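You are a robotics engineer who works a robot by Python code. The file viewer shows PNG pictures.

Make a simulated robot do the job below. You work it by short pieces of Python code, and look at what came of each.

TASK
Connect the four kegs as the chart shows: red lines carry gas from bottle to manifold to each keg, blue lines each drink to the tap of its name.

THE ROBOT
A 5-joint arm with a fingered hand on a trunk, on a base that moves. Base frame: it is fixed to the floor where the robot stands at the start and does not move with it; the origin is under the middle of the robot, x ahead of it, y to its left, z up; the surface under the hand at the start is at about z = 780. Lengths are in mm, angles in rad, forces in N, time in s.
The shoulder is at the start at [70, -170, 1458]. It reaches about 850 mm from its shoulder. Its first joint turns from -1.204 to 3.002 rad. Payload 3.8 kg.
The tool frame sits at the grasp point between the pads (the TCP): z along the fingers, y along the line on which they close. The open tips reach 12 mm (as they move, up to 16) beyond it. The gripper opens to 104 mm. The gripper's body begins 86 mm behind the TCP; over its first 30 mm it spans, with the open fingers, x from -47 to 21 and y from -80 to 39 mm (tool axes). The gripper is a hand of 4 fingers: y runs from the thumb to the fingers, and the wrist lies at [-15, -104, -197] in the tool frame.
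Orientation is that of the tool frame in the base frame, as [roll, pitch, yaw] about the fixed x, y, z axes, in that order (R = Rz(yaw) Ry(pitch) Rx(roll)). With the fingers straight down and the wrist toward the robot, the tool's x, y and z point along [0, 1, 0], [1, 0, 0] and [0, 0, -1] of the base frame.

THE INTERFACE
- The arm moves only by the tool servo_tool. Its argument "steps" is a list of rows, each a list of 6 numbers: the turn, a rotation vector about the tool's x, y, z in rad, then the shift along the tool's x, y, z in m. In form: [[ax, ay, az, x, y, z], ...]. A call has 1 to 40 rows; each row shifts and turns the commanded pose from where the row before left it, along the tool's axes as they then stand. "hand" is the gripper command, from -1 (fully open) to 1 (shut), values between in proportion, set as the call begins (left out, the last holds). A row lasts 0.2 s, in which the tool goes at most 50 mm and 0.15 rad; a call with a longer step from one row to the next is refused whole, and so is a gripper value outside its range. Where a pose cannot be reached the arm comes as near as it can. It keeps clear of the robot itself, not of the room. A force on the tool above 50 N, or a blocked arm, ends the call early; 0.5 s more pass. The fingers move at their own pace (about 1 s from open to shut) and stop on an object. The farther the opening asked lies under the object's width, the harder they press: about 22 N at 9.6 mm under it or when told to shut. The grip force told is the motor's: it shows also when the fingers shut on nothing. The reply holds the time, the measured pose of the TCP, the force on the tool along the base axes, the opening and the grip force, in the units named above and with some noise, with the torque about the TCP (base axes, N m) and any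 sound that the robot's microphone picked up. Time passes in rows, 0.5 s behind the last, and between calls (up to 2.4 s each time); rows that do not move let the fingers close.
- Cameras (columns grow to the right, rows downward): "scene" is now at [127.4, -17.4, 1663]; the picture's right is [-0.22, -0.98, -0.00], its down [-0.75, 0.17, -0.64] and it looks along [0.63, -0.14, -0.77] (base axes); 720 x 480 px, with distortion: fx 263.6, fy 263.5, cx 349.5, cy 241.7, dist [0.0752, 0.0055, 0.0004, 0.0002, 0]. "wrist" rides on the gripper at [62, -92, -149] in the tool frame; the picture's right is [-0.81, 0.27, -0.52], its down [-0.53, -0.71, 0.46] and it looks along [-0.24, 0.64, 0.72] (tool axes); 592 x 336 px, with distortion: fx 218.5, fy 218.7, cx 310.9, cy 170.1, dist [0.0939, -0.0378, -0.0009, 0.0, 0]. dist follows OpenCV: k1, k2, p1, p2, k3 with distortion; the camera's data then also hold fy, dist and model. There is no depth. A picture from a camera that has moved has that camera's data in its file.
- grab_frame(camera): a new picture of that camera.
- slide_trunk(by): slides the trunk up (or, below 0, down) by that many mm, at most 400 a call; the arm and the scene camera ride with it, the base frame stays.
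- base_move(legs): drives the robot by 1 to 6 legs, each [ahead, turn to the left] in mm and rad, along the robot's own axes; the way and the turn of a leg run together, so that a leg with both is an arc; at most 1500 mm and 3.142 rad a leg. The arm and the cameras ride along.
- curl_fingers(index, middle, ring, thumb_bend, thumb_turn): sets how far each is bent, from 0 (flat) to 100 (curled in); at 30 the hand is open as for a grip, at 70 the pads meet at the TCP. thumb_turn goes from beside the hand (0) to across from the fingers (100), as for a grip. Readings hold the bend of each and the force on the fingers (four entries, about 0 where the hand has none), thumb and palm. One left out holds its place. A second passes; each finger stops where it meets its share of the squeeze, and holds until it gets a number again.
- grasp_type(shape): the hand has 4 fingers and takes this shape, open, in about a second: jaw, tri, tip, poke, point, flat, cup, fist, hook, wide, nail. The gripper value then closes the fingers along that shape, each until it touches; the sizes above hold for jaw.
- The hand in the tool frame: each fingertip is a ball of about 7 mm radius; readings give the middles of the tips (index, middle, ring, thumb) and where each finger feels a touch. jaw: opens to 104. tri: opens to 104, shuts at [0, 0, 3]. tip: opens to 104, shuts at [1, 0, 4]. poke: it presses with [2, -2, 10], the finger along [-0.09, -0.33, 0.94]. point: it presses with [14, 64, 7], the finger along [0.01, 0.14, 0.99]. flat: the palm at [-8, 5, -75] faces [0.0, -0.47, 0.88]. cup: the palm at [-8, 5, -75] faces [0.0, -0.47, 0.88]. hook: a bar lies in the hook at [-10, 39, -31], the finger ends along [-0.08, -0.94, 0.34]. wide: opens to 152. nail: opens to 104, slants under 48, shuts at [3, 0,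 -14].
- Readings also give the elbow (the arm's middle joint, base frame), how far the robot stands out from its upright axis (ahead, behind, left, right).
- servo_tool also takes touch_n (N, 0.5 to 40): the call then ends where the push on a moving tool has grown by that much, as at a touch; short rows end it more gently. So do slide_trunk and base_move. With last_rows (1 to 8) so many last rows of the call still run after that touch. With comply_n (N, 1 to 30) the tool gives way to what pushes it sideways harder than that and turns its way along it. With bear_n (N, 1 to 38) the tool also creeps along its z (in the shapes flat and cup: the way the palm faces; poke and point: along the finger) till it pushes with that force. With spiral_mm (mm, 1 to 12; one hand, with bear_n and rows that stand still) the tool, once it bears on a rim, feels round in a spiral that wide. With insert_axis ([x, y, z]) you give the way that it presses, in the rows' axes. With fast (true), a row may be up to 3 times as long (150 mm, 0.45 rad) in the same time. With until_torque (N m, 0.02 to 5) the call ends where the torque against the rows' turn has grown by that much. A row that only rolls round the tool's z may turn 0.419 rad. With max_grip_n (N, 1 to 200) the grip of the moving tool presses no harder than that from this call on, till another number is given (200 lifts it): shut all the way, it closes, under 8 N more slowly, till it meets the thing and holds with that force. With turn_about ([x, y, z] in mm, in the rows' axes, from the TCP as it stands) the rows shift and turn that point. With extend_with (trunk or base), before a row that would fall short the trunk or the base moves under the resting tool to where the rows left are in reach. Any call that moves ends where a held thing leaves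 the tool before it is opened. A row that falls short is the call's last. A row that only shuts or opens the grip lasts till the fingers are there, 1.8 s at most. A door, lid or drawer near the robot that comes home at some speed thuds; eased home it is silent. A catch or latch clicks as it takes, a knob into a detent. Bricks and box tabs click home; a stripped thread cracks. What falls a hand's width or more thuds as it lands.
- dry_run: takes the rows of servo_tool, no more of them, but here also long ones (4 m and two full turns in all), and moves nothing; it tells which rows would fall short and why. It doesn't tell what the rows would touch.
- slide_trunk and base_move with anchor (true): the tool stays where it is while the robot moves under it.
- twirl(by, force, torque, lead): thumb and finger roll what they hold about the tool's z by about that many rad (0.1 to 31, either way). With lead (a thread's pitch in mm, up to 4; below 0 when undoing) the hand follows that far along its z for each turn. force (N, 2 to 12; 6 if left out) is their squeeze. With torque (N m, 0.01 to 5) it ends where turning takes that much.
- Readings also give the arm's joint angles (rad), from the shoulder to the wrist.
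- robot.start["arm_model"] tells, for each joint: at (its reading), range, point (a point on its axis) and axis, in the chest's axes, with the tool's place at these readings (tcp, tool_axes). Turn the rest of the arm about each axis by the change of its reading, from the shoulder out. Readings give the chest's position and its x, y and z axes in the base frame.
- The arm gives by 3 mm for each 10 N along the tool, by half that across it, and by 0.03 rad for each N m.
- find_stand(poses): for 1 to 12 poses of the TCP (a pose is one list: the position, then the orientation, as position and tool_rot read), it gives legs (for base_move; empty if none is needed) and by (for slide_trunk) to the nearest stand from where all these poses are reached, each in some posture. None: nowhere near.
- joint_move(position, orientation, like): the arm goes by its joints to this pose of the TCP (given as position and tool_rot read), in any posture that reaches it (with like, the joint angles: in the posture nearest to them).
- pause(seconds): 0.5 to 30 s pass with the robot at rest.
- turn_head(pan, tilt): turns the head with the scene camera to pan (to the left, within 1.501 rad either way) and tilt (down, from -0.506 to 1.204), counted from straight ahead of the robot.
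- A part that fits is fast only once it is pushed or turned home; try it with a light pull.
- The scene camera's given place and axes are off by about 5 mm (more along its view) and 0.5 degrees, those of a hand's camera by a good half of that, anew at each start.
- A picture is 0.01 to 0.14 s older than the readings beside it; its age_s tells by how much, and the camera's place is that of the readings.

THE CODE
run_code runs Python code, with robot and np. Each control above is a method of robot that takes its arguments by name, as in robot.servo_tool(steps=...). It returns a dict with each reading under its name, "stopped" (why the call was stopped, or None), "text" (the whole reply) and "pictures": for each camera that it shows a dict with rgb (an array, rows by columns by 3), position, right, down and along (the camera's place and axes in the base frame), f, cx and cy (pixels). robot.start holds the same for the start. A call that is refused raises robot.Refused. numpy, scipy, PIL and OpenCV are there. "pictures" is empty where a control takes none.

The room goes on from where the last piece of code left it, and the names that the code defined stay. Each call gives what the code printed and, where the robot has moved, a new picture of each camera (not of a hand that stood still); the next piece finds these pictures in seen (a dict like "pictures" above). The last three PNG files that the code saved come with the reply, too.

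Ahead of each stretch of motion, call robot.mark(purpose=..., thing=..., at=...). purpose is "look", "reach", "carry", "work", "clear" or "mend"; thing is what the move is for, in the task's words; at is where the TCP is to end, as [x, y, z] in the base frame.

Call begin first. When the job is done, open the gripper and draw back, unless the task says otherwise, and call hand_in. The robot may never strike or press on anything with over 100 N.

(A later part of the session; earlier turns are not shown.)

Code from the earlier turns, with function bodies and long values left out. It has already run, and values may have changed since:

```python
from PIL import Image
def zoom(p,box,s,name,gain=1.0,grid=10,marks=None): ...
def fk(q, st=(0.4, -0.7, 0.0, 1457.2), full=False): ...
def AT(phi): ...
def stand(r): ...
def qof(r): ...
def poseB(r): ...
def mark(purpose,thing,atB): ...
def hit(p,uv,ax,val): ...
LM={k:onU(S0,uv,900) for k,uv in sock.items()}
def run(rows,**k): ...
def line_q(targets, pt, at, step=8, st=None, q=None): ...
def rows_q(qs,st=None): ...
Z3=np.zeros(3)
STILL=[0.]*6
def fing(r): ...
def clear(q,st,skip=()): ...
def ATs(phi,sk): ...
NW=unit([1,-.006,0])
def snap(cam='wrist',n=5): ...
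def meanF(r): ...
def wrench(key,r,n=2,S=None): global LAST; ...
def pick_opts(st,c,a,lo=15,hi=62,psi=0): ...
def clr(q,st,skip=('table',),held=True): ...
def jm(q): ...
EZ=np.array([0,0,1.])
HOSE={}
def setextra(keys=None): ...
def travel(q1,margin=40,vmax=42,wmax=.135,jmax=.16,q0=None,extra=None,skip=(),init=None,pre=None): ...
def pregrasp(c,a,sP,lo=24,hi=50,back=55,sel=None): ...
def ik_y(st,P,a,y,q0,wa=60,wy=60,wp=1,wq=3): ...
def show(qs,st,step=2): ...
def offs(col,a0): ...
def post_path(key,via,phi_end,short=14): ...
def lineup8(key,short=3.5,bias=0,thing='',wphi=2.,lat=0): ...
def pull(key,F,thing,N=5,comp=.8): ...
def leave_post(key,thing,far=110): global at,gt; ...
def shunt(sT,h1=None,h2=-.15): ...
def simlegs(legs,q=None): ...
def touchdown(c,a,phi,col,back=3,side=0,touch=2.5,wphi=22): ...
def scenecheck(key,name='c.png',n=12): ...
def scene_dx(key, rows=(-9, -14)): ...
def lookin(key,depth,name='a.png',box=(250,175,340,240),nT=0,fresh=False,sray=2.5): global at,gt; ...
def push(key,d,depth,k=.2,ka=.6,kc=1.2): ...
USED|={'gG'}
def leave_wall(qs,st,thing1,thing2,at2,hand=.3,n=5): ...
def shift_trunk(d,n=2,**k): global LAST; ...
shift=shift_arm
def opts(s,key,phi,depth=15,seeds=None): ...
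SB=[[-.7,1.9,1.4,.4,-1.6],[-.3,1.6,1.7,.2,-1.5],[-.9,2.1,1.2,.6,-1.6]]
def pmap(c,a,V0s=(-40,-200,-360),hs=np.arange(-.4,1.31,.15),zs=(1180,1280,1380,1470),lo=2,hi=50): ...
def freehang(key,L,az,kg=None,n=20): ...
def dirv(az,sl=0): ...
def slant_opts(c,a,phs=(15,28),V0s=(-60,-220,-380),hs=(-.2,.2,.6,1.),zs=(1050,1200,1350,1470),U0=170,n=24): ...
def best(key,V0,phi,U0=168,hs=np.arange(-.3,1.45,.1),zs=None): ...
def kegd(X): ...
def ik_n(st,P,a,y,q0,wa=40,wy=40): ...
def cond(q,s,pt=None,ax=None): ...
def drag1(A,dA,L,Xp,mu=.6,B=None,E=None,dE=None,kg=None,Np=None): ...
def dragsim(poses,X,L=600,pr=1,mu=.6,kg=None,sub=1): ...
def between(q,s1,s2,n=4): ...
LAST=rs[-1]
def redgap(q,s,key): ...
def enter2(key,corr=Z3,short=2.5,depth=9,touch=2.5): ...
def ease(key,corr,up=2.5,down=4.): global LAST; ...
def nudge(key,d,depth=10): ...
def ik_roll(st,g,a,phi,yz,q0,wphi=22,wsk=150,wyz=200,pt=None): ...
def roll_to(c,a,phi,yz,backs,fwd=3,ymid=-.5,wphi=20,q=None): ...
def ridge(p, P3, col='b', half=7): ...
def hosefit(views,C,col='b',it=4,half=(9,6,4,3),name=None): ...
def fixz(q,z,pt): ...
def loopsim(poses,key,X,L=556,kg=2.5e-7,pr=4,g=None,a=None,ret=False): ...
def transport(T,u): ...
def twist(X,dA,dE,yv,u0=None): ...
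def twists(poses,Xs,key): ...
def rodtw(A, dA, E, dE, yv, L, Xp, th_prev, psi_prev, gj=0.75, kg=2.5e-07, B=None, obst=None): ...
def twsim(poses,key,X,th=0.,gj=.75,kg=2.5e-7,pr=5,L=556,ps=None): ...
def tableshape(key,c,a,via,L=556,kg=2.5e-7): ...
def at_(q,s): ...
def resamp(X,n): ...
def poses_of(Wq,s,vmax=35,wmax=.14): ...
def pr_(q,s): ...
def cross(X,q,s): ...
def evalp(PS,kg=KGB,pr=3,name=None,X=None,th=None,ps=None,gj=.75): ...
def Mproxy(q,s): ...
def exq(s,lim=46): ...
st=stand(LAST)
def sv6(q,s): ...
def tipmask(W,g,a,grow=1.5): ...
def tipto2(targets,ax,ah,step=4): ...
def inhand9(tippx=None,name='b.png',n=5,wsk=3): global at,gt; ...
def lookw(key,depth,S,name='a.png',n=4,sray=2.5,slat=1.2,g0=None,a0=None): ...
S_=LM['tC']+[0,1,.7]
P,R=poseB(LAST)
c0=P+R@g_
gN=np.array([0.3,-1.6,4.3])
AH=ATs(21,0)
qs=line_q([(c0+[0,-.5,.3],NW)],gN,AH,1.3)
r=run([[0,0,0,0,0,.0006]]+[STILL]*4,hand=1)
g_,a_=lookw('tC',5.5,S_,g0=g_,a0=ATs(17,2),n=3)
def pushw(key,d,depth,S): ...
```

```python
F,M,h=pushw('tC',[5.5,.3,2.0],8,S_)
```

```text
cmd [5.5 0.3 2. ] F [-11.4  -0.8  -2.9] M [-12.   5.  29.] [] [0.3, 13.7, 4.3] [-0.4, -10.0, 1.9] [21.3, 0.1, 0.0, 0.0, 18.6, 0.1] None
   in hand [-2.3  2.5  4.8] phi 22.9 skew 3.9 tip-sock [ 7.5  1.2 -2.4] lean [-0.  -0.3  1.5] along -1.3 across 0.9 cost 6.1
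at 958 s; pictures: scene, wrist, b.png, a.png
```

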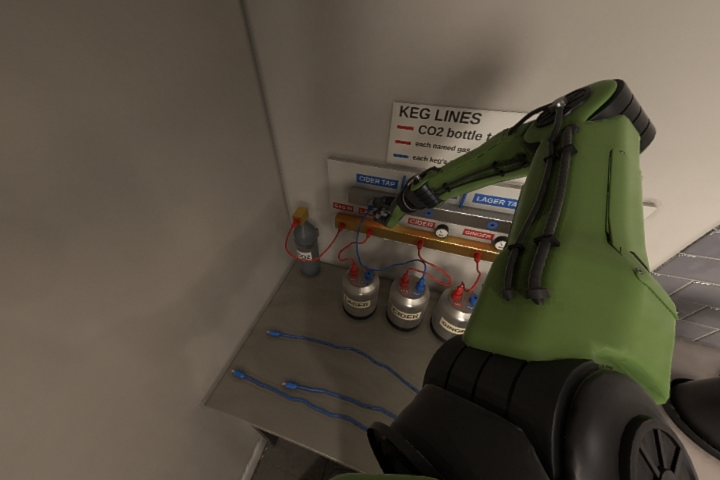

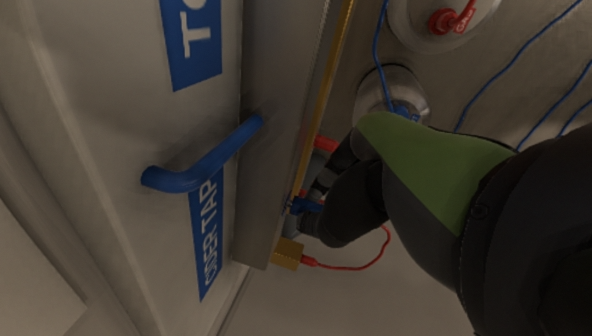

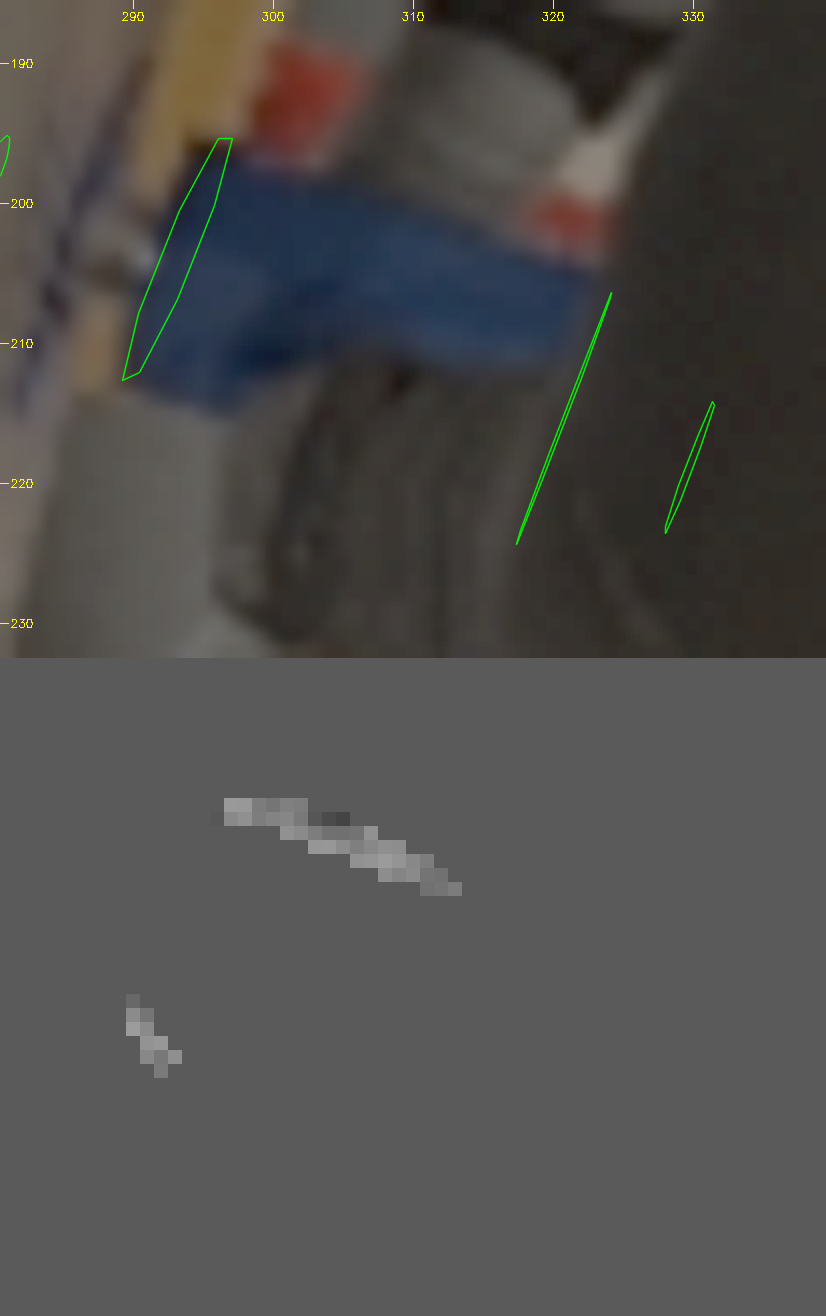

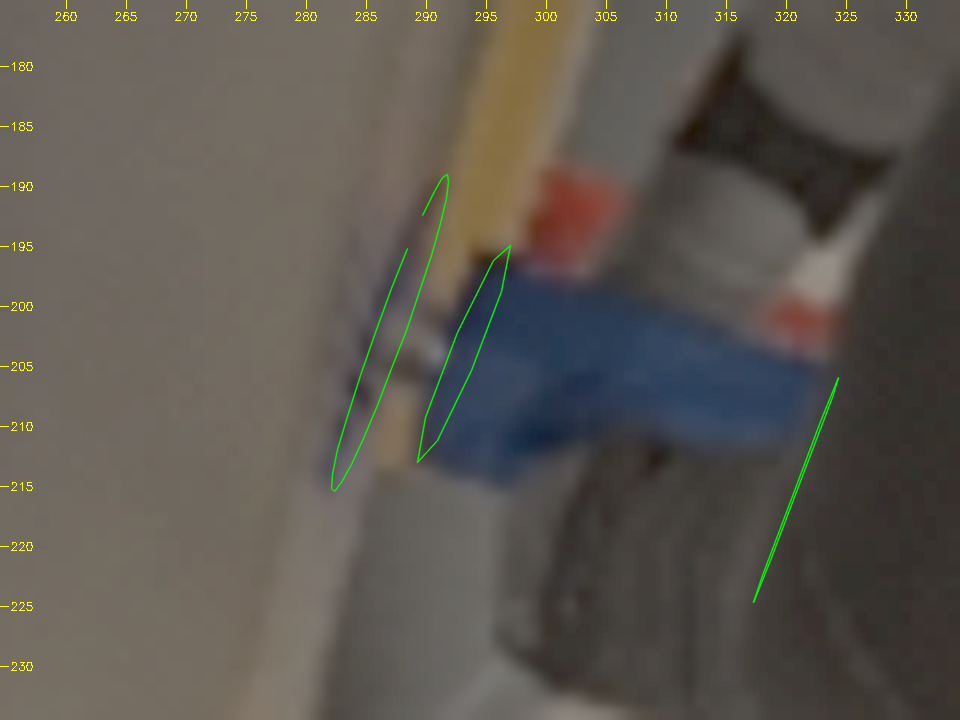

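```python
F,M,h=pushw('tC',[5,0,-.2],9,S_)
```

```text
cmd [ 5.   0.  -0.2] F [-11.   -0.5  -2. ] M [-15.  53.  -3.] ['heard: snap'] [-0.3, 12.5, 3.3] [0.3, -9.8, 1.8] [20.9, 0.1, 0.1, 0.0, 19.2, 0.0] None
   in hand [-3.   2.3  5.1] phi 14.8 skew 2.5 tip-sock [11.2 -1.4 -0.4] lean [0.  2.1 0.4] along 1.2 across 1.7 cost 5.9
at 959 s; pictures: scene, wrist, b.png, a.png
```

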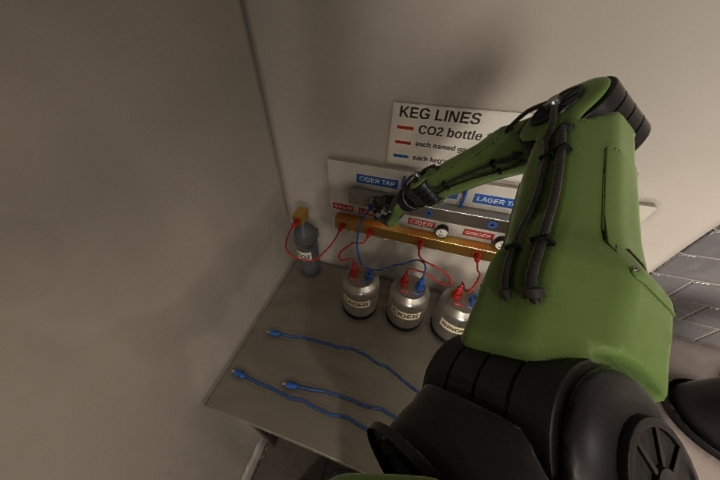

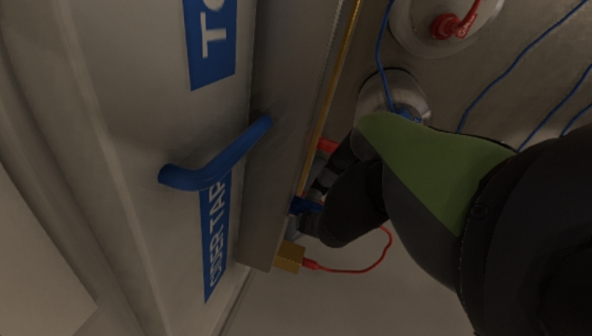

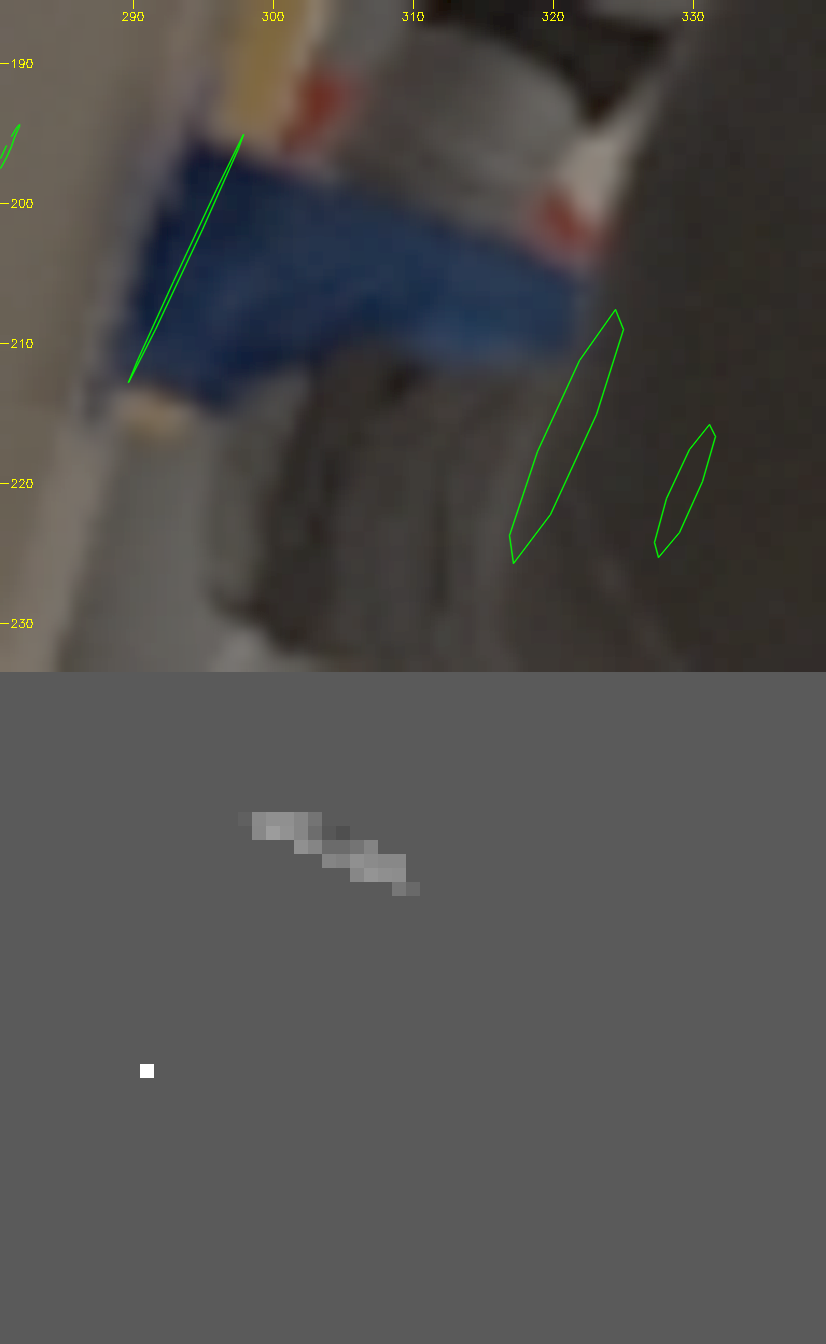

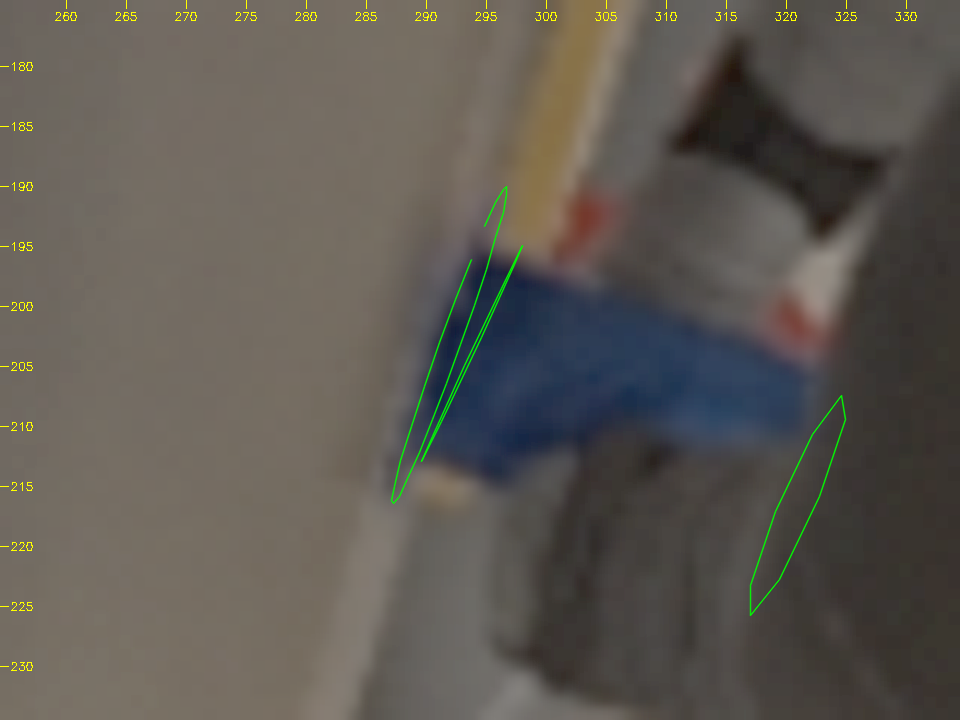

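```python
print(pull('tC',F,'the blue CIDER plug in the CIDER tap',N=4.5,comp=.68))
USED.add('tC')
```

```text
pull [ 2.4  0.5 -0.8] moved [-2.3 -0.8  0.3] [] 20.1
True
at 961 s; pictures: scene, wrist, a.png
```

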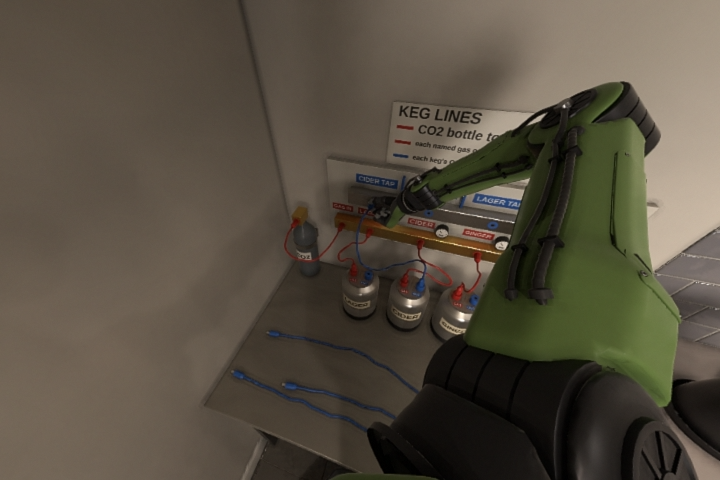

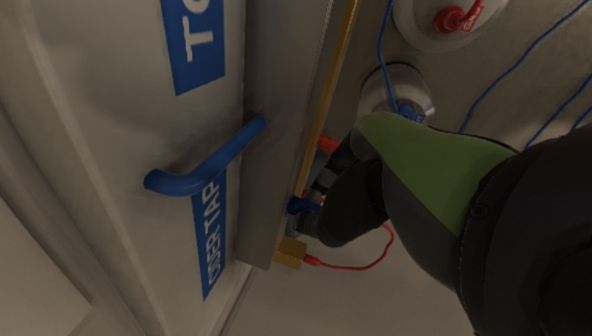

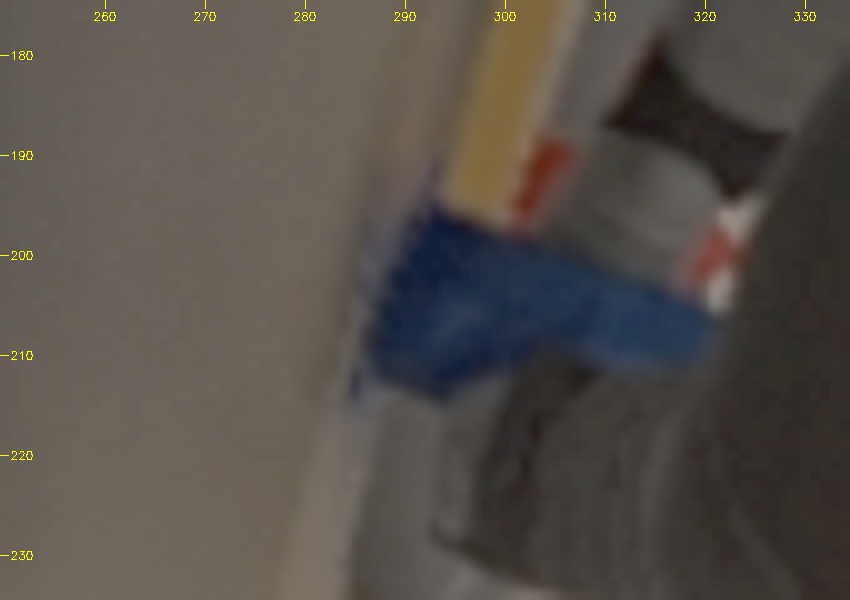

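```python
st=stand(LAST);S=snap('scene',6);SC1=S
Image.fromarray(zoom(S,(200,280,520,480),4.5,None,1.6,20)).save('a.png')
cR=np.array([548,-315,788.]);aR=dirv(-115)
setextra(['R5','R2','R1','R3'])
for h in np.arange(-.2,.65,.1):
    for z in (1340,1380,1420,1450,1482):
        s=(st[0],st[1],h,z)
        for ph,q in pick_opts(s,cR,aR,6,26):
            if jm(q)>.04: print(round(h,2),z,round(ph,1),q.round(2),round(jm(q),2),clr(q,s),round(cond(q,s)))
gt,at=np.array([3,-1.2,5.]),AT(15)
for h in (.3,.4,.5,.6,.7):
    for z in (1380,1430,1482):
        s=(st[0],st[1],h,z)
        for q in opts(s,'tL',15,seeds=SB): print('tap',h,z,q.round(2),round(jm(q),2),clr(q,s),round(cond(q,s)),fk(q,s)[1][:,1].round(2))
```

```text
-0.1 1380 8.9 [ 0.45 -0.18  0.81 -1.92 -2.6 ] 0.06 (35, 'self', 0) 27
0.0 1380 16.1 [ 0.46 -0.14  0.78 -1.95 -2.49] 0.04 (42, 'self', 0) 29
tap 0.4 1380 [-0.88  2.37  1.18  0.82 -1.62] 0.17 (10, 'tapbar', 18) 58 [-0.   -0.46 -0.89]
tap 0.4 1430 [-0.98  2.4   1.19  0.72 -1.64] 0.14 (10, 'tapbar', 18) 58 [-0.   -0.53 -0.85]
tap 0.4 1482 [-1.09  2.45  1.19  0.62 -1.63] 0.04 (10, 'tapbar', 18) 58 [-0.   -0.61 -0.8 ]
tap 0.5 1380 [-0.79  2.12  1.17  0.88 -1.7 ] 0.34 (10, 'tapbar', 18) 60 [-0.   -0.29 -0.96]
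tap 0.5 1430 [-0.9   2.17  1.19  0.76 -1.72] 0.23 (10, 'tapbar', 18) 62 [-0.   -0.39 -0.92]
tap 0.5 1482 [-1.03  2.23  1.2   0.64 -1.71] 0.1 (10, 'tapbar', 18) 61 [-0.   -0.51 -0.86]
tap 0.6 1380 [-0.67  1.85  1.11  0.99 -1.76] 0.46 (11, 'tapbar', 18) 60 [-0.   -0.06 -1.  ]
tap 0.6 1430 [-0.81  1.91  1.14  0.87 -1.8 ] 0.33 (10, 'tapbar', 18) 64 [-0.   -0.21 -0.98]
tap 0.6 1482 [-0.95  2.    1.17  0.72 -1.8 ] 0.18 (10, 'tapbar', 18) 65 [-0.   -0.38 -0.93]
tap 0.7 1380 [-0.51  1.57  0.96  1.18 -1.8 ] 0.61 (8, 'tapbar', 23) 47 [ 0.    0.23 -0.97]
tap 0.7 1430 [-0.68  1.66  1.01  1.04 -1.86] 0.45 (12, 'tapbar', 18) 61 [ 0.    0.02 -1.  ]
tap 0.7 1482 [-0.85  1.75  1.07  0.86 -1.88] 0.28 (10, 'tapbar', 18) 67 [-0.   -0.2  -0.98]
at 961 s; pictures: a.png
```

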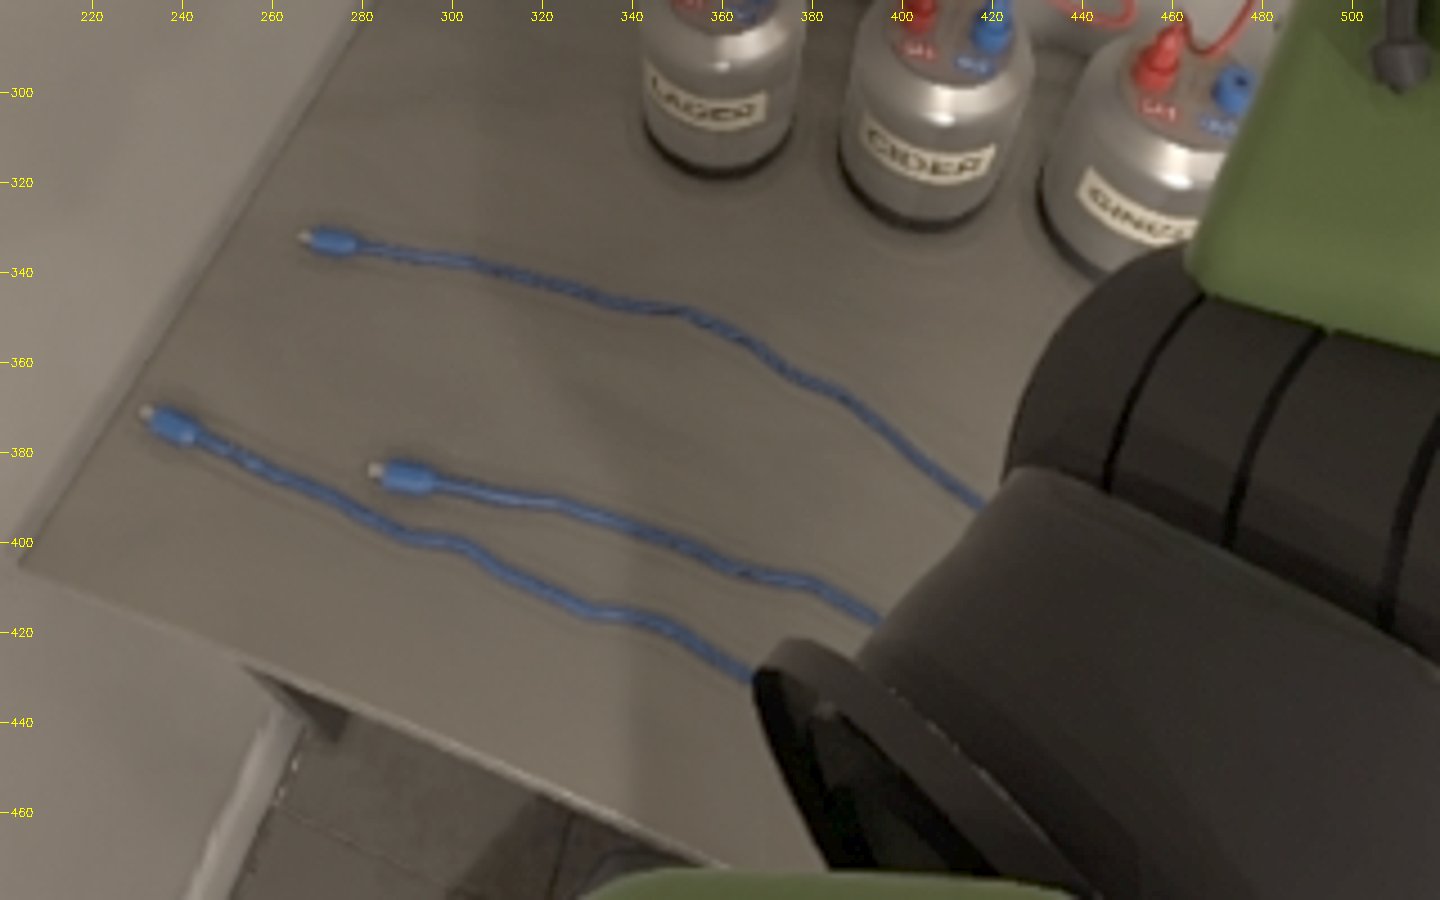

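```python
HOSE['B4']=np.array([(915,3,1203),(885,3,1203),(840,5,1190),(805,8,1140),(800,0,1070),(825,-35,1020),(850,-90,1035),(850,-150,1070),(830,-190,1065),(821,-196,1025),(821,-196,1000.)])
setextra(['R5','R2','R1','R3'])
for key in ('kLo','tL','tT','kGo','kTg','kTo','tG','gT'):
    for V0 in (-197,-290,-380):
        o=best(key,V0,15);o=[x for x in o if cond(x[2],x[1])>25]
        print(key,V0,len(o),[(x[0][:2],round(x[1][2],1),x[1][3],x[2].round(1).tolist()) for x in o[:2]])
```

```text
kLo -197 47 [((25, 'kegL'), np.float64(1.0), 1430, [-0.3, 0.8, 1.5, 0.2, -0.7]), ((22, 'kegL'), np.float64(0.9), 1360, [-0.2, 0.7, 1.8, -0.2, -0.7])]
kLo -290 43 [((25, 'x3'), np.float64(1.1), 1360, [-0.3, 0.9, 1.7, 0.1, -0.5]), ((24, 'kegL'), np.float64(1.1), 1430, [-0.2, 0.7, 1.5, 0.1, -0.7])]
kLo -380 39 [((24, 'kegL'), np.float64(1.2), 1360, [-0.1, 0.8, 1.6, -0.2, -0.6]), ((24, 'kegL'), np.float64(1.2), 1430, [-0.1, 0.6, 1.4, -0.0, -0.8])]
tL -197 14 [((14, 'tapbar'), np.float64(0.9), 1480, [-0.6, 1.3, 0.7, 1.3, -2.0]), ((13, 'tapbar'), np.float64(0.6), 1330, [-0.6, 1.8, 1.1, 1.1, -1.7])]
tL -290 10 [((13, 'tapbar'), np.float64(0.7), 1400, [-0.6, 1.7, 1.3, 0.8, -1.7]), ((12, 'tapbar'), np.float64(0.8), 1480, [-0.7, 1.6, 1.2, 0.8, -1.9])]
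tL -380 8 [((13, 'tapbar'), np.float64(0.8), 1400, [-0.5, 1.7, 1.4, 0.6, -1.7]), ((13, 'tapbar'), np.float64(0.9), 1480, [-0.6, 1.5, 1.3, 0.6, -1.8])]
tT -197 8 [((13, 'tapbar'), np.float64(0.8), 1400, [-0.5, 1.6, 1.3, 0.7, -1.7]), ((12, 'tapbar'), np.float64(0.9), 1480, [-0.6, 1.5, 1.2, 0.7, -1.9])]
tT -290 8 [((12, 'tapbar'), np.float64(0.9), 1400, [-0.5, 1.6, 1.4, 0.5, -1.7]), ((12, 'tapbar'), np.float64(1.0), 1480, [-0.6, 1.5, 1.3, 0.5, -1.8])]
tT -380 6 [((11, 'tapbar'), np.float64(1.0), 1400, [-0.6, 1.8, 1.5, 0.3, -1.5]), ((10, 'tapbar'), np.float64(0.9), 1330, [-0.6, 2.1, 1.5, 0.4, -1.3])]
kGo -197 46 [((24, 'kegG'), np.float64(0.4), 1220, [-0.4, 1.5, 1.7, 0.6, -0.2]), ((24, 'kegG'), np.float64(0.7), 1430, [-0.5, 1.0, 1.1, 0.9, -0.5])]
kGo -290 47 [((23, 'kegG'), np.float64(0.7), 1430, [-0.4, 0.9, 1.4, 0.5, -0.6]), ((22, 'kegT'), np.float64(0.5), 1220, [-0.4, 1.4, 1.8, 0.4, -0.2])]
kGo -380 48 [((23, 'kegG'), np.float64(0.8), 1430, [-0.4, 0.9, 1.5, 0.4, -0.6]), ((21, 'kegG'), np.float64(0.7), 1360, [-0.4, 0.9, 1.8, 0.0, -0.6])]
kTg -197 44 [((26, 'kegT'), np.float64(0.2), 1220, [0.1, 0.6, 2.1, -0.9, -0.8]), ((26, 'kegT'), np.float64(0.1), 1290, [0.2, 0.3, 1.9, -0.7, -1.1])]
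kTg -290 48 [((26, 'kegT'), np.float64(0.3), 1150, [0.3, 0.5, 2.2, -1.2, -0.9]), ((26, 'kegT'), np.float64(0.4), 1150, [0.2, 0.8, 2.3, -1.2, -0.6])]
kTg -380 46 [((24, 'kegT'), np.float64(0.1), 1150, [0.4, -0.2, 2.1, -1.2, -1.6]), ((24, 'kegT'), np.float64(0.2), 1150, [0.4, -0.0, 2.2, -1.2, -1.4])]
kTo -197 49 [((23, 'kegT'), np.float64(0.5), 1360, [-0.4, 1.2, 1.0, 1.0, -0.4]), ((21, 'kegT'), np.float64(0.6), 1430, [-0.4, 1.0, 0.8, 1.1, -0.5])]
kTo -290 46 [((26, 'kegT'), np.float64(0.4), 1220, [-0.4, 1.5, 1.4, 0.9, -0.2]), ((26, 'kegT'), np.float64(0.5), 1290, [-0.5, 1.4, 1.2, 1.0, -0.3])]
kTo -380 48 [((27, 'kegT'), np.float64(0.5), 1150, [-0.3, 1.6, 1.4, 1.1, -0.1]), ((27, 'kegT'), np.float64(0.6), 1150, [-0.4, 1.6, 1.2, 1.5, -0.1])]
tG -197 3 [((11, 'tapbar'), np.float64(0.4), 1330, [-1.0, 2.2, 0.6, 1.3, -1.8]), ((11, 'tapbar'), np.float64(0.5), 1330, [-1.0, 2.0, 0.5, 1.4, -1.9])]
tG -290 13 [((15, 'tapbar'), np.float64(0.7), 1330, [-0.5, 1.6, 0.6, 1.5, -1.8]), ((14, 'tapbar'), np.float64(0.8), 1400, [-0.6, 1.5, 0.5, 1.5, -1.9])]
tG -380 14 [((16, 'tapbar'), np.float64(0.9), 1480, [-0.6, 1.3, 0.7, 1.3, -2.0]), ((14, 'tapbar'), np.float64(0.6), 1330, [-0.6, 1.8, 1.1, 1.0, -1.7])]
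gT -197 0 []
gT -290 6 [((12, 'gasbar'), np.float64(0.8), 1330, [-0.8, 1.5, 0.6, 1.3, -2.0]), ((11, 'gasbar'), np.float64(0.7), 1330, [-0.8, 1.7, 0.8, 1.2, -1.9])]
gT -380 12 [((17, 'gasbar'), np.float64(0.9), 1330, [-0.4, 1.3, 0.6, 1.4, -1.9]), ((15, 'gasbar'), np.float64(0.8), 1330, [-0.6, 1.5, 0.9, 1.2, -1.9])]
at 961 s; pictures: none, as the robot has not moved
```

```python
for nm,c_,a_ in (('B3R',cR,aR),('B3R',cR,dirv(-105)),('B2R',LM['B2R'],dirv(-90)),('B1R',LM['B1R'],dirv(-90)),('R4n',LM['R4n'],dirv(180))):
    for V0 in (-197,-290,-380):
        out=[]
        for h in np.arange(-.4,1.3,.05):
            for z in np.r_[np.arange(1340,1490,15),np.arange(1050,1340,40)]:
                s=(170,V0,h,z)
                if (nm=='R4n')!=(z<1340): continue
                for ph,q in pick_opts(s,c_,a_,8,22):
                    if 10<ph<17 and jm(q)>.03 and clr(q,s)[0]>10: out.append((round(jm(q),2),round(h,2),int(z),round(ph),q.round(2).tolist(),clr(q,s)[:2],round(cond(q,s))))
        out.sort(reverse=True);print(nm,a_.round(2),V0,len(out))
        for o in out[:3]: print('     ',o)
```

```text
B3R [-0.42 -0.91 -0.  ] -197 4
      (np.float64(0.19), np.float64(-0.05), 1400, 13, [0.54, -0.16, 0.56, -1.8, -2.52], (41, 'self'), 22)
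      (np.float64(0.16), np.float64(-0.0), 1400, 17, [0.56, -0.14, 0.51, -1.79, -2.46], (42, 'kegG'), 20)
      (np.float64(0.09), np.float64(-0.05), 1385, 13, [0.49, -0.17, 0.71, -1.9, -2.51], (38, 'self'), 29)
B3R [-0.42 -0.91 -0.  ] -290 4
      (np.float64(0.14), np.float64(0.05), 1385, 16, [0.51, -0.24, 0.65, -1.84, -2.37], (29, 'self'), 33)
      (np.float64(0.11), np.float64(-0.0), 1385, 11, [0.49, -0.27, 0.69, -1.83, -2.43], (25, 'self'), 35)
      (np.float64(0.07), np.float64(-0.0), 1370, 10, [0.45, -0.28, 0.81, -1.92, -2.42], (23, 'self'), 41)
B3R [-0.42 -0.91 -0.  ] -380 0
B3R [-0.26 -0.97 -0.  ] -197 6
      (np.float64(0.2), np.float64(0.05), 1430, 11, [0.5, -0.09, 0.55, -1.72, -2.68], (49, 'self'), 15)
      (np.float64(0.18), np.float64(0.1), 1430, 15, [0.5, -0.07, 0.53, -1.73, -2.62], (51, 'self'), 15)
      (np.float64(0.16), np.float64(0.05), 1415, 11, [0.44, -0.1, 0.71, -1.83, -2.68], (47, 'self'), 20)
B3R [-0.26 -0.97 -0.  ] -290 6
      (np.float64(0.17), np.float64(0.1), 1415, 10, [0.52, -0.21, 0.53, -1.72, -2.54], (34, 'self'), 23)
      (np.float64(0.15), np.float64(0.2), 1400, 17, [0.5, -0.17, 0.62, -1.84, -2.41], (39, 'self'), 27)
      (np.float64(0.15), np.float64(0.15), 1400, 13, [0.48, -0.19, 0.66, -1.83, -2.47], (35, 'self'), 29)
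B3R [-0.26 -0.97 -0.  ] -380 3
      (np.float64(0.08), np.float64(0.2), 1370, 12, [0.56, -0.3, 0.59, -1.83, -2.33], (24, 'self'), 32)
      (np.float64(0.07), np.float64(0.15), 1385, 10, [0.6, -0.31, 0.46, -1.72, -2.39], (24, 'self'), 26)
      (np.float64(0.04), np.float64(0.2), 1355, 11, [0.46, -0.3, 0.84, -1.95, -2.38], (20, 'self'), 45)
B2R [ 0. -1. -0.] -197 2
      (np.float64(0.06), np.float64(0.15), 1445, 16, [0.08, 0.16, 1.07, -1.84, -2.92], (81, 'self'), 3)
      (np.float64(0.06), np.float64(0.15), 1430, 17, [0.05, 0.16, 1.16, -1.9, -2.92], (82, 'self'), 3)
B2R [ 0. -1. -0.] -290 8
      (np.float64(0.16), np.float64(0.25), 1475, 15, [0.09, 0.07, 0.97, -1.75, -2.82], (69, 'self'), 9)
      (np.float64(0.16), np.float64(0.25), 1460, 15, [0.06, 0.07, 1.07, -1.82, -2.82], (69, 'self'), 10)
      (np.float64(0.14), np.float64(0.2), 1460, 12, [0.09, 0.04, 1.04, -1.82, -2.84], (64, 'self'), 10)
B2R [ 0. -1. -0.] -380 8
      (np.float64(0.23), np.float64(0.35), 1475, 15, [0.12, -0.02, 0.94, -1.76, -2.68], (53, 'self'), 23)
      (np.float64(0.23), np.float64(0.3), 1475, 12, [0.12, -0.03, 0.96, -1.75, -2.75], (50, 'self'), 19)
      (np.float64(0.17), np.float64(0.3), 1460, 12, [0.09, -0.04, 1.06, -1.82, -2.75], (49, 'self'), 21)
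B1R [ 0. -1. -0.] -197 6
      (np.float64(0.2), np.float64(0.35), 1475, 14, [-0.05, -0.04, 1.14, -1.79, -2.67], (39, 'self'), 30)
      (np.float64(0.2), np.float64(0.3), 1475, 11, [-0.05, -0.05, 1.16, -1.78, -2.75], (36, 'self'), 24)
      (np.float64(0.14), np.float64(0.35), 1460, 14, [-0.08, -0.04, 1.23, -1.85, -2.67], (37, 'self'), 31)
B1R [ 0. -1. -0.] -290 5
      (np.float64(0.23), np.float64(0.5), 1475, 17, [0.05, -0.13, 0.99, -1.76, -2.45], (25, 'self'), 43)
      (np.float64(0.23), np.float64(0.45), 1475, 13, [0.03, -0.14, 1.03, -1.75, -2.53], (19, 'self'), 41)
      (np.float64(0.17), np.float64(0.45), 1460, 13, [0.0, -0.15, 1.12, -1.82, -2.53], (11, 'self'), 45)
B1R [ 0. -1. -0.] -380 0
R4n [-1.  0. -0.] -197 0
R4n [-1.  0. -0.] -290 2
      (np.float64(0.09), np.float64(-0.15), 1130, 16, [-1.04, 2.43, 1.81, 0.8, 0.99], (23, 'counter'), 73)
      (np.float64(0.04), np.float64(-0.2), 1090, 15, [-0.94, 2.5, 1.84, 0.87, 1.03], (23, 'counter'), 70)
R4n [-1.  0. -0.] -380 2
      (np.float64(0.04), np.float64(-0.1), 1050, 13, [-0.77, 2.51, 2.12, 0.68, 1.21], (21, 'counter'), 21)
      (np.float64(0.03), np.float64(0.05), 1170, 14, [-1.1, 2.29, 2.01, 0.49, 1.03], (23, 'counter'), 38)
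at 961 s; pictures: none, as the robot has not moved
```

```python
B3pts=[(279,334),(300,337.5),(320,342),(337,347),(352,349),(366,356),(376,363),(388,369),(400,379),(417,392)]
B3X=np.array([hit(SC1,uv,2,784) for uv in B3pts]);print(B3X.round().astype(int).tolist())
setextra(['R5','R2','R1','R3','B4'])
sP=(st[0],st[1],-.05,1393)
ph,qP,qpre=pregrasp(cR,aR,sP,4,34,back=55,sel=lambda o:abs(o[0]-13))
for h in (1.02,.8,.6,.4,.2,-.05): print(h,fk(qpre,(st[0],st[1],h,st[3]))[0].round(),clear(qpre,(st[0],st[1],h,st[3])))
P,R=poseB(LAST);q0=qof(LAST)
pre=line_q([(P-R[:,2]*22,None),(P-R[:,2]*45-NW*18+EZ*6,None)],Z3,at,11)
print([clr(q,st)[:2] for q in pre])
qs=travel(qpre,margin=50,pre=pre);show(qs,st,4);print([round(sv6(q,st)) for q in qs])
```

```text
[[611, 239, 784], [621, 162, 784], [627, 89, 784], [629, 26, 784], [638, -25, 784], [631, -77, 784], [619, -114, 784], [614, -156, 784], [597, -197, 784], [578, -252, 784]]
phi 13 [ 0.52 -0.16  0.64 -1.85 -2.52] pre [ 0.73 -0.19  0.35 -1.91 -2.38] [ 564. -301.  843.] (29, 'kegG', 28)
1.02 [450.  99. 932.] (47, 'self', 0)
0.8 [508.  31. 932.] (47, 'self', 0)
0.6 [547. -41. 932.] (32, 'x1', 28)
0.4 [ 570. -119.  932.] (29, 'x1', 29)
0.2 [ 578. -200.  932.] (47, 'self', 0)
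-0.05 [ 564. -301.  932.] (-14, 'x3', 28)
IK error 15.226260056080054
[(7, 'x4'), (12, 'x4'), (17, 'x4'), (19, 'tapbar'), (21, 'x4'), (18, 'tapbar'), (8, 'tapbar'), (-29, 'x2')]
36 rows [[903, 2, 1206], [889, -23, 1213], [865, -36, 1206], [873, 57, 1102], [852, 174, 1003], [767, 257, 928], [641, 279, 887], [512, 233, 878], [419, 130, 890], [451, 99, 932]] [(-17, 'tapbar'), (-2, 'tapbar'), (-17, 'x2'), (-21, 'x4'), (10, 'kegL'), (48, 'x0'), (46, 'lwall'), (49, 'lwall'), (43, 'self'), (47, 'self')] -29
[-0.82  1.93  1.54  0.1  -1.4 ] [ 908.    6. 1206.] [ 0.99 -0.11  0.03] [ 0.   -0.21 -0.98] 6 (-17, 'tapbar', 27)
[-0.42  1.3   1.48  0.29 -1.88] [ 893.  -20. 1215.] [ 0.99 -0.11  0.03] [ 0.06  0.28 -0.96] -8 (-2, 'tapbar', 27)
[ 0.54  0.57  0.06  1.73 -2.2 ] [ 869.  -37. 1210.] [ 0.99 -0.16  0.05] [ 0.17  0.97 -0.18] -27 (-17, 'x2', 28)
[ 0.56  0.41  0.06  1.23 -2.56] [ 878.   57. 1106.] [ 0.9  -0.44  0.  ] [ 0.36  0.74 -0.57] -23 (-21, 'x4', 12)
[ 0.67  0.24  0.06  0.61 -2.73] [ 857.  174. 1006.] [ 0.84 -0.53 -0.1 ] [ 0.16  0.43 -0.89] -12 (10, 'kegL', 23)
[ 0.78  0.09  0.06 -0.   -2.81] [773. 258. 928.] [ 0.83 -0.53 -0.2 ] [-0.19  0.07 -0.98] 1 (48, 'x0', 23)
[ 0.85 -0.05  0.08 -0.59 -2.85] [646. 281. 884.] [ 0.81 -0.52 -0.27] [-0.48 -0.33 -0.81] 11 (46, 'lwall', 26)
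[ 0.86 -0.17  0.11 -1.14 -2.83] [516. 233. 874.] [ 0.78 -0.56 -0.28] [-0.62 -0.65 -0.43] 18 (49, 'lwall', 29)
[ 0.76 -0.23  0.19 -1.64 -2.68] [423. 128. 885.] [ 0.72 -0.68 -0.14] [-0.68 -0.73  0.04] 19 (43, 'self', 0)
[ 0.73 -0.19  0.35 -1.91 -2.38] [455.  95. 929.] [ 0.54 -0.83  0.15] [-0.84 -0.53  0.09] 19 (47, 'self', 0)
[ 0.73 -0.19  0.35 -1.91 -2.38] [455.  95. 929.] [ 0.54 -0.83  0.15] [-0.84 -0.53  0.09] 19 (47, 'self', 0)
[89, 90, 91, 92, 96, 98, 101, 52, 51, 47, 42, 37, 31, 26, 22, 19, 17, 16, 16, 16, 16, 16, 15, 14, 13, 12, 12, 12, 12, 13, 15, 16, 17, 17, 18, 19, 20]
at 961 s; pictures: none, as the robot has not moved
```

```python
gt,at=np.array([0.,2,5.]),AT(20)
for h in (1.02,.8,.6,.4,.2,-.05): print(h,fk(qP,(st[0],st[1],h,st[3]))[0].round(),clear(qP,(st[0],st[1],h,st[3])))
def retreat(ds,wa=25,wy=25,wq=25):
    st=stand(LAST);q=qof(LAST);p,R=fk(q,st);out=[q]
    for d in ds: out.append(ik_y(st,p+R@gt+d,R@at,R[:,1],out[-1],wa=wa,wy=wy,wq=wq))
    return np.array(out)
pre=retreat([-R[:,2]*12,-R[:,2]*26-NW*5,-R[:,2]*40-NW*22+EZ*5])
for q in pre: p_,R_=fk(q,st);print(q.round(2),(R_.T@(LM['tC']-NW*14-p_)).round(),clr(q,st)[:2],round(sv6(q,st)))
qM=np.array([.2,-.05,1.35,-1.8,-2.4])
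for h in (1.02,.8,.6,.4,.2,-.05): print(h,fk(qM,(st[0],st[1],h,st[3]))[0].round(),clear(qM,(st[0],st[1],h,st[3])))
qs=travel(qM,margin=60,pre=pre,init=[[-.7,1.4,2.0,-.2,-1.6],[-.4,.7,2.0,-.8,-1.9],[-.05,.2,1.7,-1.4,-2.2]]);show(qs,st,3);print([round(sv6(q,st)) for q in qs])
```

```text
1.02 [447.  82. 881.] (40, 'self', 0)
0.8 [501.  14. 881.] (40, 'self', 0)
0.6 [536. -56. 881.] (40, 'self', 0)
0.4 [ 557. -131.  881.] (40, 'self', 0)
0.2 [ 562. -209.  881.] (40, 'self', 0)
-0.05 [ 547. -306.  881.] (38, 'x3', 9)
[-0.82  1.93  1.54  0.1  -1.4 ] [2. 3. 2.] (7, 'x4') 89
[-0.76  1.83  1.54  0.13 -1.46] [ 2.  3. 12.] (14, 'x4') 90
[-0.7   1.71  1.5   0.28 -1.58] [ 8.  4. 26.] (23, 'tapbar') 95
[-0.66  1.63  1.39  0.58 -1.71] [33. 10. 38.] (20, 'board') 111
1.02 [532.  63. 902.] (48, 'self', 2)
0.8 [580. -22. 902.] (48, 'self', 2)
0.6 [ 606. -107.  902.] (48, 'self', 2)
0.4 [ 615. -196.  902.] (48, 'self', 2)
0.2 [ 606. -284.  902.] (48, 'self', 2)
-0.05 [ 571. -389.  902.] (48, 'self', 2)
24 rows [[903, 2, 1206], [864, -34, 1197], [802, -62, 1104], [757, -71, 1087], [707, -43, 1010], [599, 6, 922], [532, 62, 902]] [(-17, 'tapbar'), (15, 'x4'), (50, 'x4'), (67, 'x4'), (57, 'kegL'), (72, 'self'), (48, 'self')] 15
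[-0.82  1.93  1.54  0.1  -1.4 ] [ 905.    6. 1203.] [ 1.   -0.03  0.01] [ 0.   -0.21 -0.98] 6 (-17, 'tapbar', 27)
[-0.66  1.63  1.39  0.58 -1.71] [ 871.  -27. 1213.] [ 0.97  0.23 -0.08] [-0.09  0.03 -1.  ] -1 (14, 'x4', 27)
[-0.73  1.51  1.62  0.2  -1.55] [ 836.  -43. 1137.] [ 0.97 -0.06 -0.23] [-0.23  0.03 -0.97] 0 (42, 'x4', 26)
[-0.73  1.29  1.88 -0.27 -1.51] [ 789.  -63. 1093.] [ 0.89 -0.36 -0.29] [-0.27  0.11 -0.96] 0 (54, 'x4', 25)
[-0.58  0.95  2.06 -0.74 -1.69] [ 761.  -68. 1085.] [ 0.75 -0.61 -0.27] [-0.2   0.18 -0.96] 0 (67, 'x4', 25)
[-0.3   0.52  2.01 -1.19 -1.96] [ 731.  -51. 1034.] [ 0.5  -0.82 -0.28] [-0.3   0.14 -0.94] 6 (64, 'kegL', 25)
[-0.09  0.23  1.81 -1.5  -2.08] [660. -21. 955.] [ 0.29 -0.92 -0.26] [-0.58  0.05 -0.81] 14 (72, 'kegL', 26)
[ 0.08  0.03  1.53 -1.72 -2.22] [573.  22. 906.] [ 0.29 -0.94 -0.18] [-0.81 -0.14 -0.57] 17 (64, 'self', 0)
[ 0.2  -0.05  1.35 -1.8  -2.4 ] [533.  61. 896.] [ 0.43 -0.88 -0.19] [-0.85 -0.33 -0.41] 19 (48, 'self', 2)
[ 0.2  -0.05  1.35 -1.8  -2.4 ] [533.  61. 896.] [ 0.43 -0.88 -0.19] [-0.85 -0.33 -0.41] 19 (48, 'self', 2)
[89, 90, 95, 111, 108, 101, 96, 89, 79, 70, 63, 60, 62, 72, 85, 98, 109, 119, 127, 133, 132, 125, 116, 110, 108]
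at 961 s; pictures: none, as the robot has not moved
```

```python
pre=retreat([-R[:,2]*12,-R[:,2]*26-NW*6],wa=25,wy=25,wq=30)
high=lambda Q,P:np.maximum(0,np.minimum(1200-P[:,2],(P[:,0]-700)*2))*1.0
qM=np.array([.3,-.08,1.15,-1.8,-2.45])
print([clear(qM,(st[0],st[1],h,st[3]))[:2] for h in (1.02,.8,.6,.4,.2,-.05)])
qs=travel(qM,margin=60,pre=pre,init=[[-.6,1.6,2.1,-.2,-1.7],[-.3,.8,2.3,-.8,-1.9],[0,.2,1.8,-1.5,-2.2]],extra=high);show(qs,st,3);print([round(sv6(q,st)) for q in qs])
print(robot.dry_run(steps=rows_q(qs))['text'][:200])
```

```text
[(46, 'self'), (46, 'self'), (46, 'self'), (46, 'self'), (42, 'x3'), (46, 'self')]
31 rows [[903, 2, 1206], [851, 7, 1212], [754, 80, 1292], [763, 59, 1338], [773, -13, 1260], [722, -67, 1120], [624, -76, 987], [525, 6, 893]] [(-17, 'tapbar'), (-3, 'x4'), (87, 'x1'), (123, 'x1'), (61, 'x1'), (79, 'x1'), (93, 'self'), (55, 'self')] -3
[-0.82  1.93  1.54  0.1  -1.4 ] [ 905.    6. 1203.] [ 1.   -0.03  0.01] [ 0.   -0.21 -0.98] 6 (-17, 'tapbar', 27)
[-0.68  1.69  1.55  0.26 -1.51] [ 878.   -5. 1206.] [ 0.99  0.02 -0.11] [-0.11 -0.01 -0.99] 0 (-5, 'x4', 27)
[-0.55  1.59  1.83  0.14 -1.23] [ 795.   52. 1236.] [ 0.91 -0.   -0.41] [-0.4   0.24 -0.89] -8 (30, 'x1', 18)
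[-0.34  1.4   2.15 -0.3  -1.2 ] [ 752.   89. 1313.] [ 0.89 -0.08 -0.44] [-0.35  0.51 -0.79] -16 (107, 'x1', 16)
[-0.22  1.21  2.3  -0.78 -1.42] [ 766.   63. 1338.] [ 0.88 -0.35 -0.33] [-0.08  0.57 -0.82] -16 (123, 'x1', 16)
[-0.17  0.97  2.35 -1.23 -1.71] [ 780.    8. 1288.] [ 0.72 -0.66 -0.22] [ 0.05  0.37 -0.93] -10 (80, 'x1', 18)
[-0.17  0.72  2.3  -1.55 -1.96] [ 760.  -43. 1189.] [ 0.55 -0.83 -0.13] [-0.1   0.09 -0.99] 1 (45, 'x1', 20)
[-0.18  0.48  2.18 -1.75 -2.15] [ 704.  -74. 1081.] [ 0.45 -0.89 -0.07] [-0.38 -0.13 -0.92] 12 (99, 'x1', 26)
[-0.15  0.25  1.97 -1.85 -2.28] [626. -77. 983.] [ 0.41 -0.91 -0.06] [-0.65 -0.25 -0.72] 17 (93, 'self', 0)
[-0.01  0.04  1.62 -1.86 -2.37] [544. -28. 904.] [ 0.41 -0.91 -0.11] [-0.83 -0.32 -0.47] 18 (65, 'self', 0)
[ 0.26 -0.07  1.2  -1.81 -2.44] [516.  68. 883.] [ 0.46 -0.87 -0.17] [-0.86 -0.4  -0.32] 18 (45, 'self', 1)
[ 0.3  -0.08  1.15 -1.8  -2.45] [517.  79. 884.] [ 0.47 -0.86 -0.17] [-0.86 -0.41 -0.32] 19 (46, 'self', 1)
[89, 90, 95, 95, 96, 95, 94, 92, 84, 73, 63, 53, 44, 38, 37, 43, 52, 63, 74, 85, 95, 104, 113, 121, 128, 133, 134, 128, 117, 104, 94, 89]
would fall short: row 9, 15, 16, 17, 18, 19, 20, 21, 22, 23, 24, 25, 26, 27, 28, 29, 30 (row 9: the arm can't take that pose from this posture; short by 23.0 mm and 0.105 rad; another posture of the a
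at 961 s; pictures: scene, wrist
```

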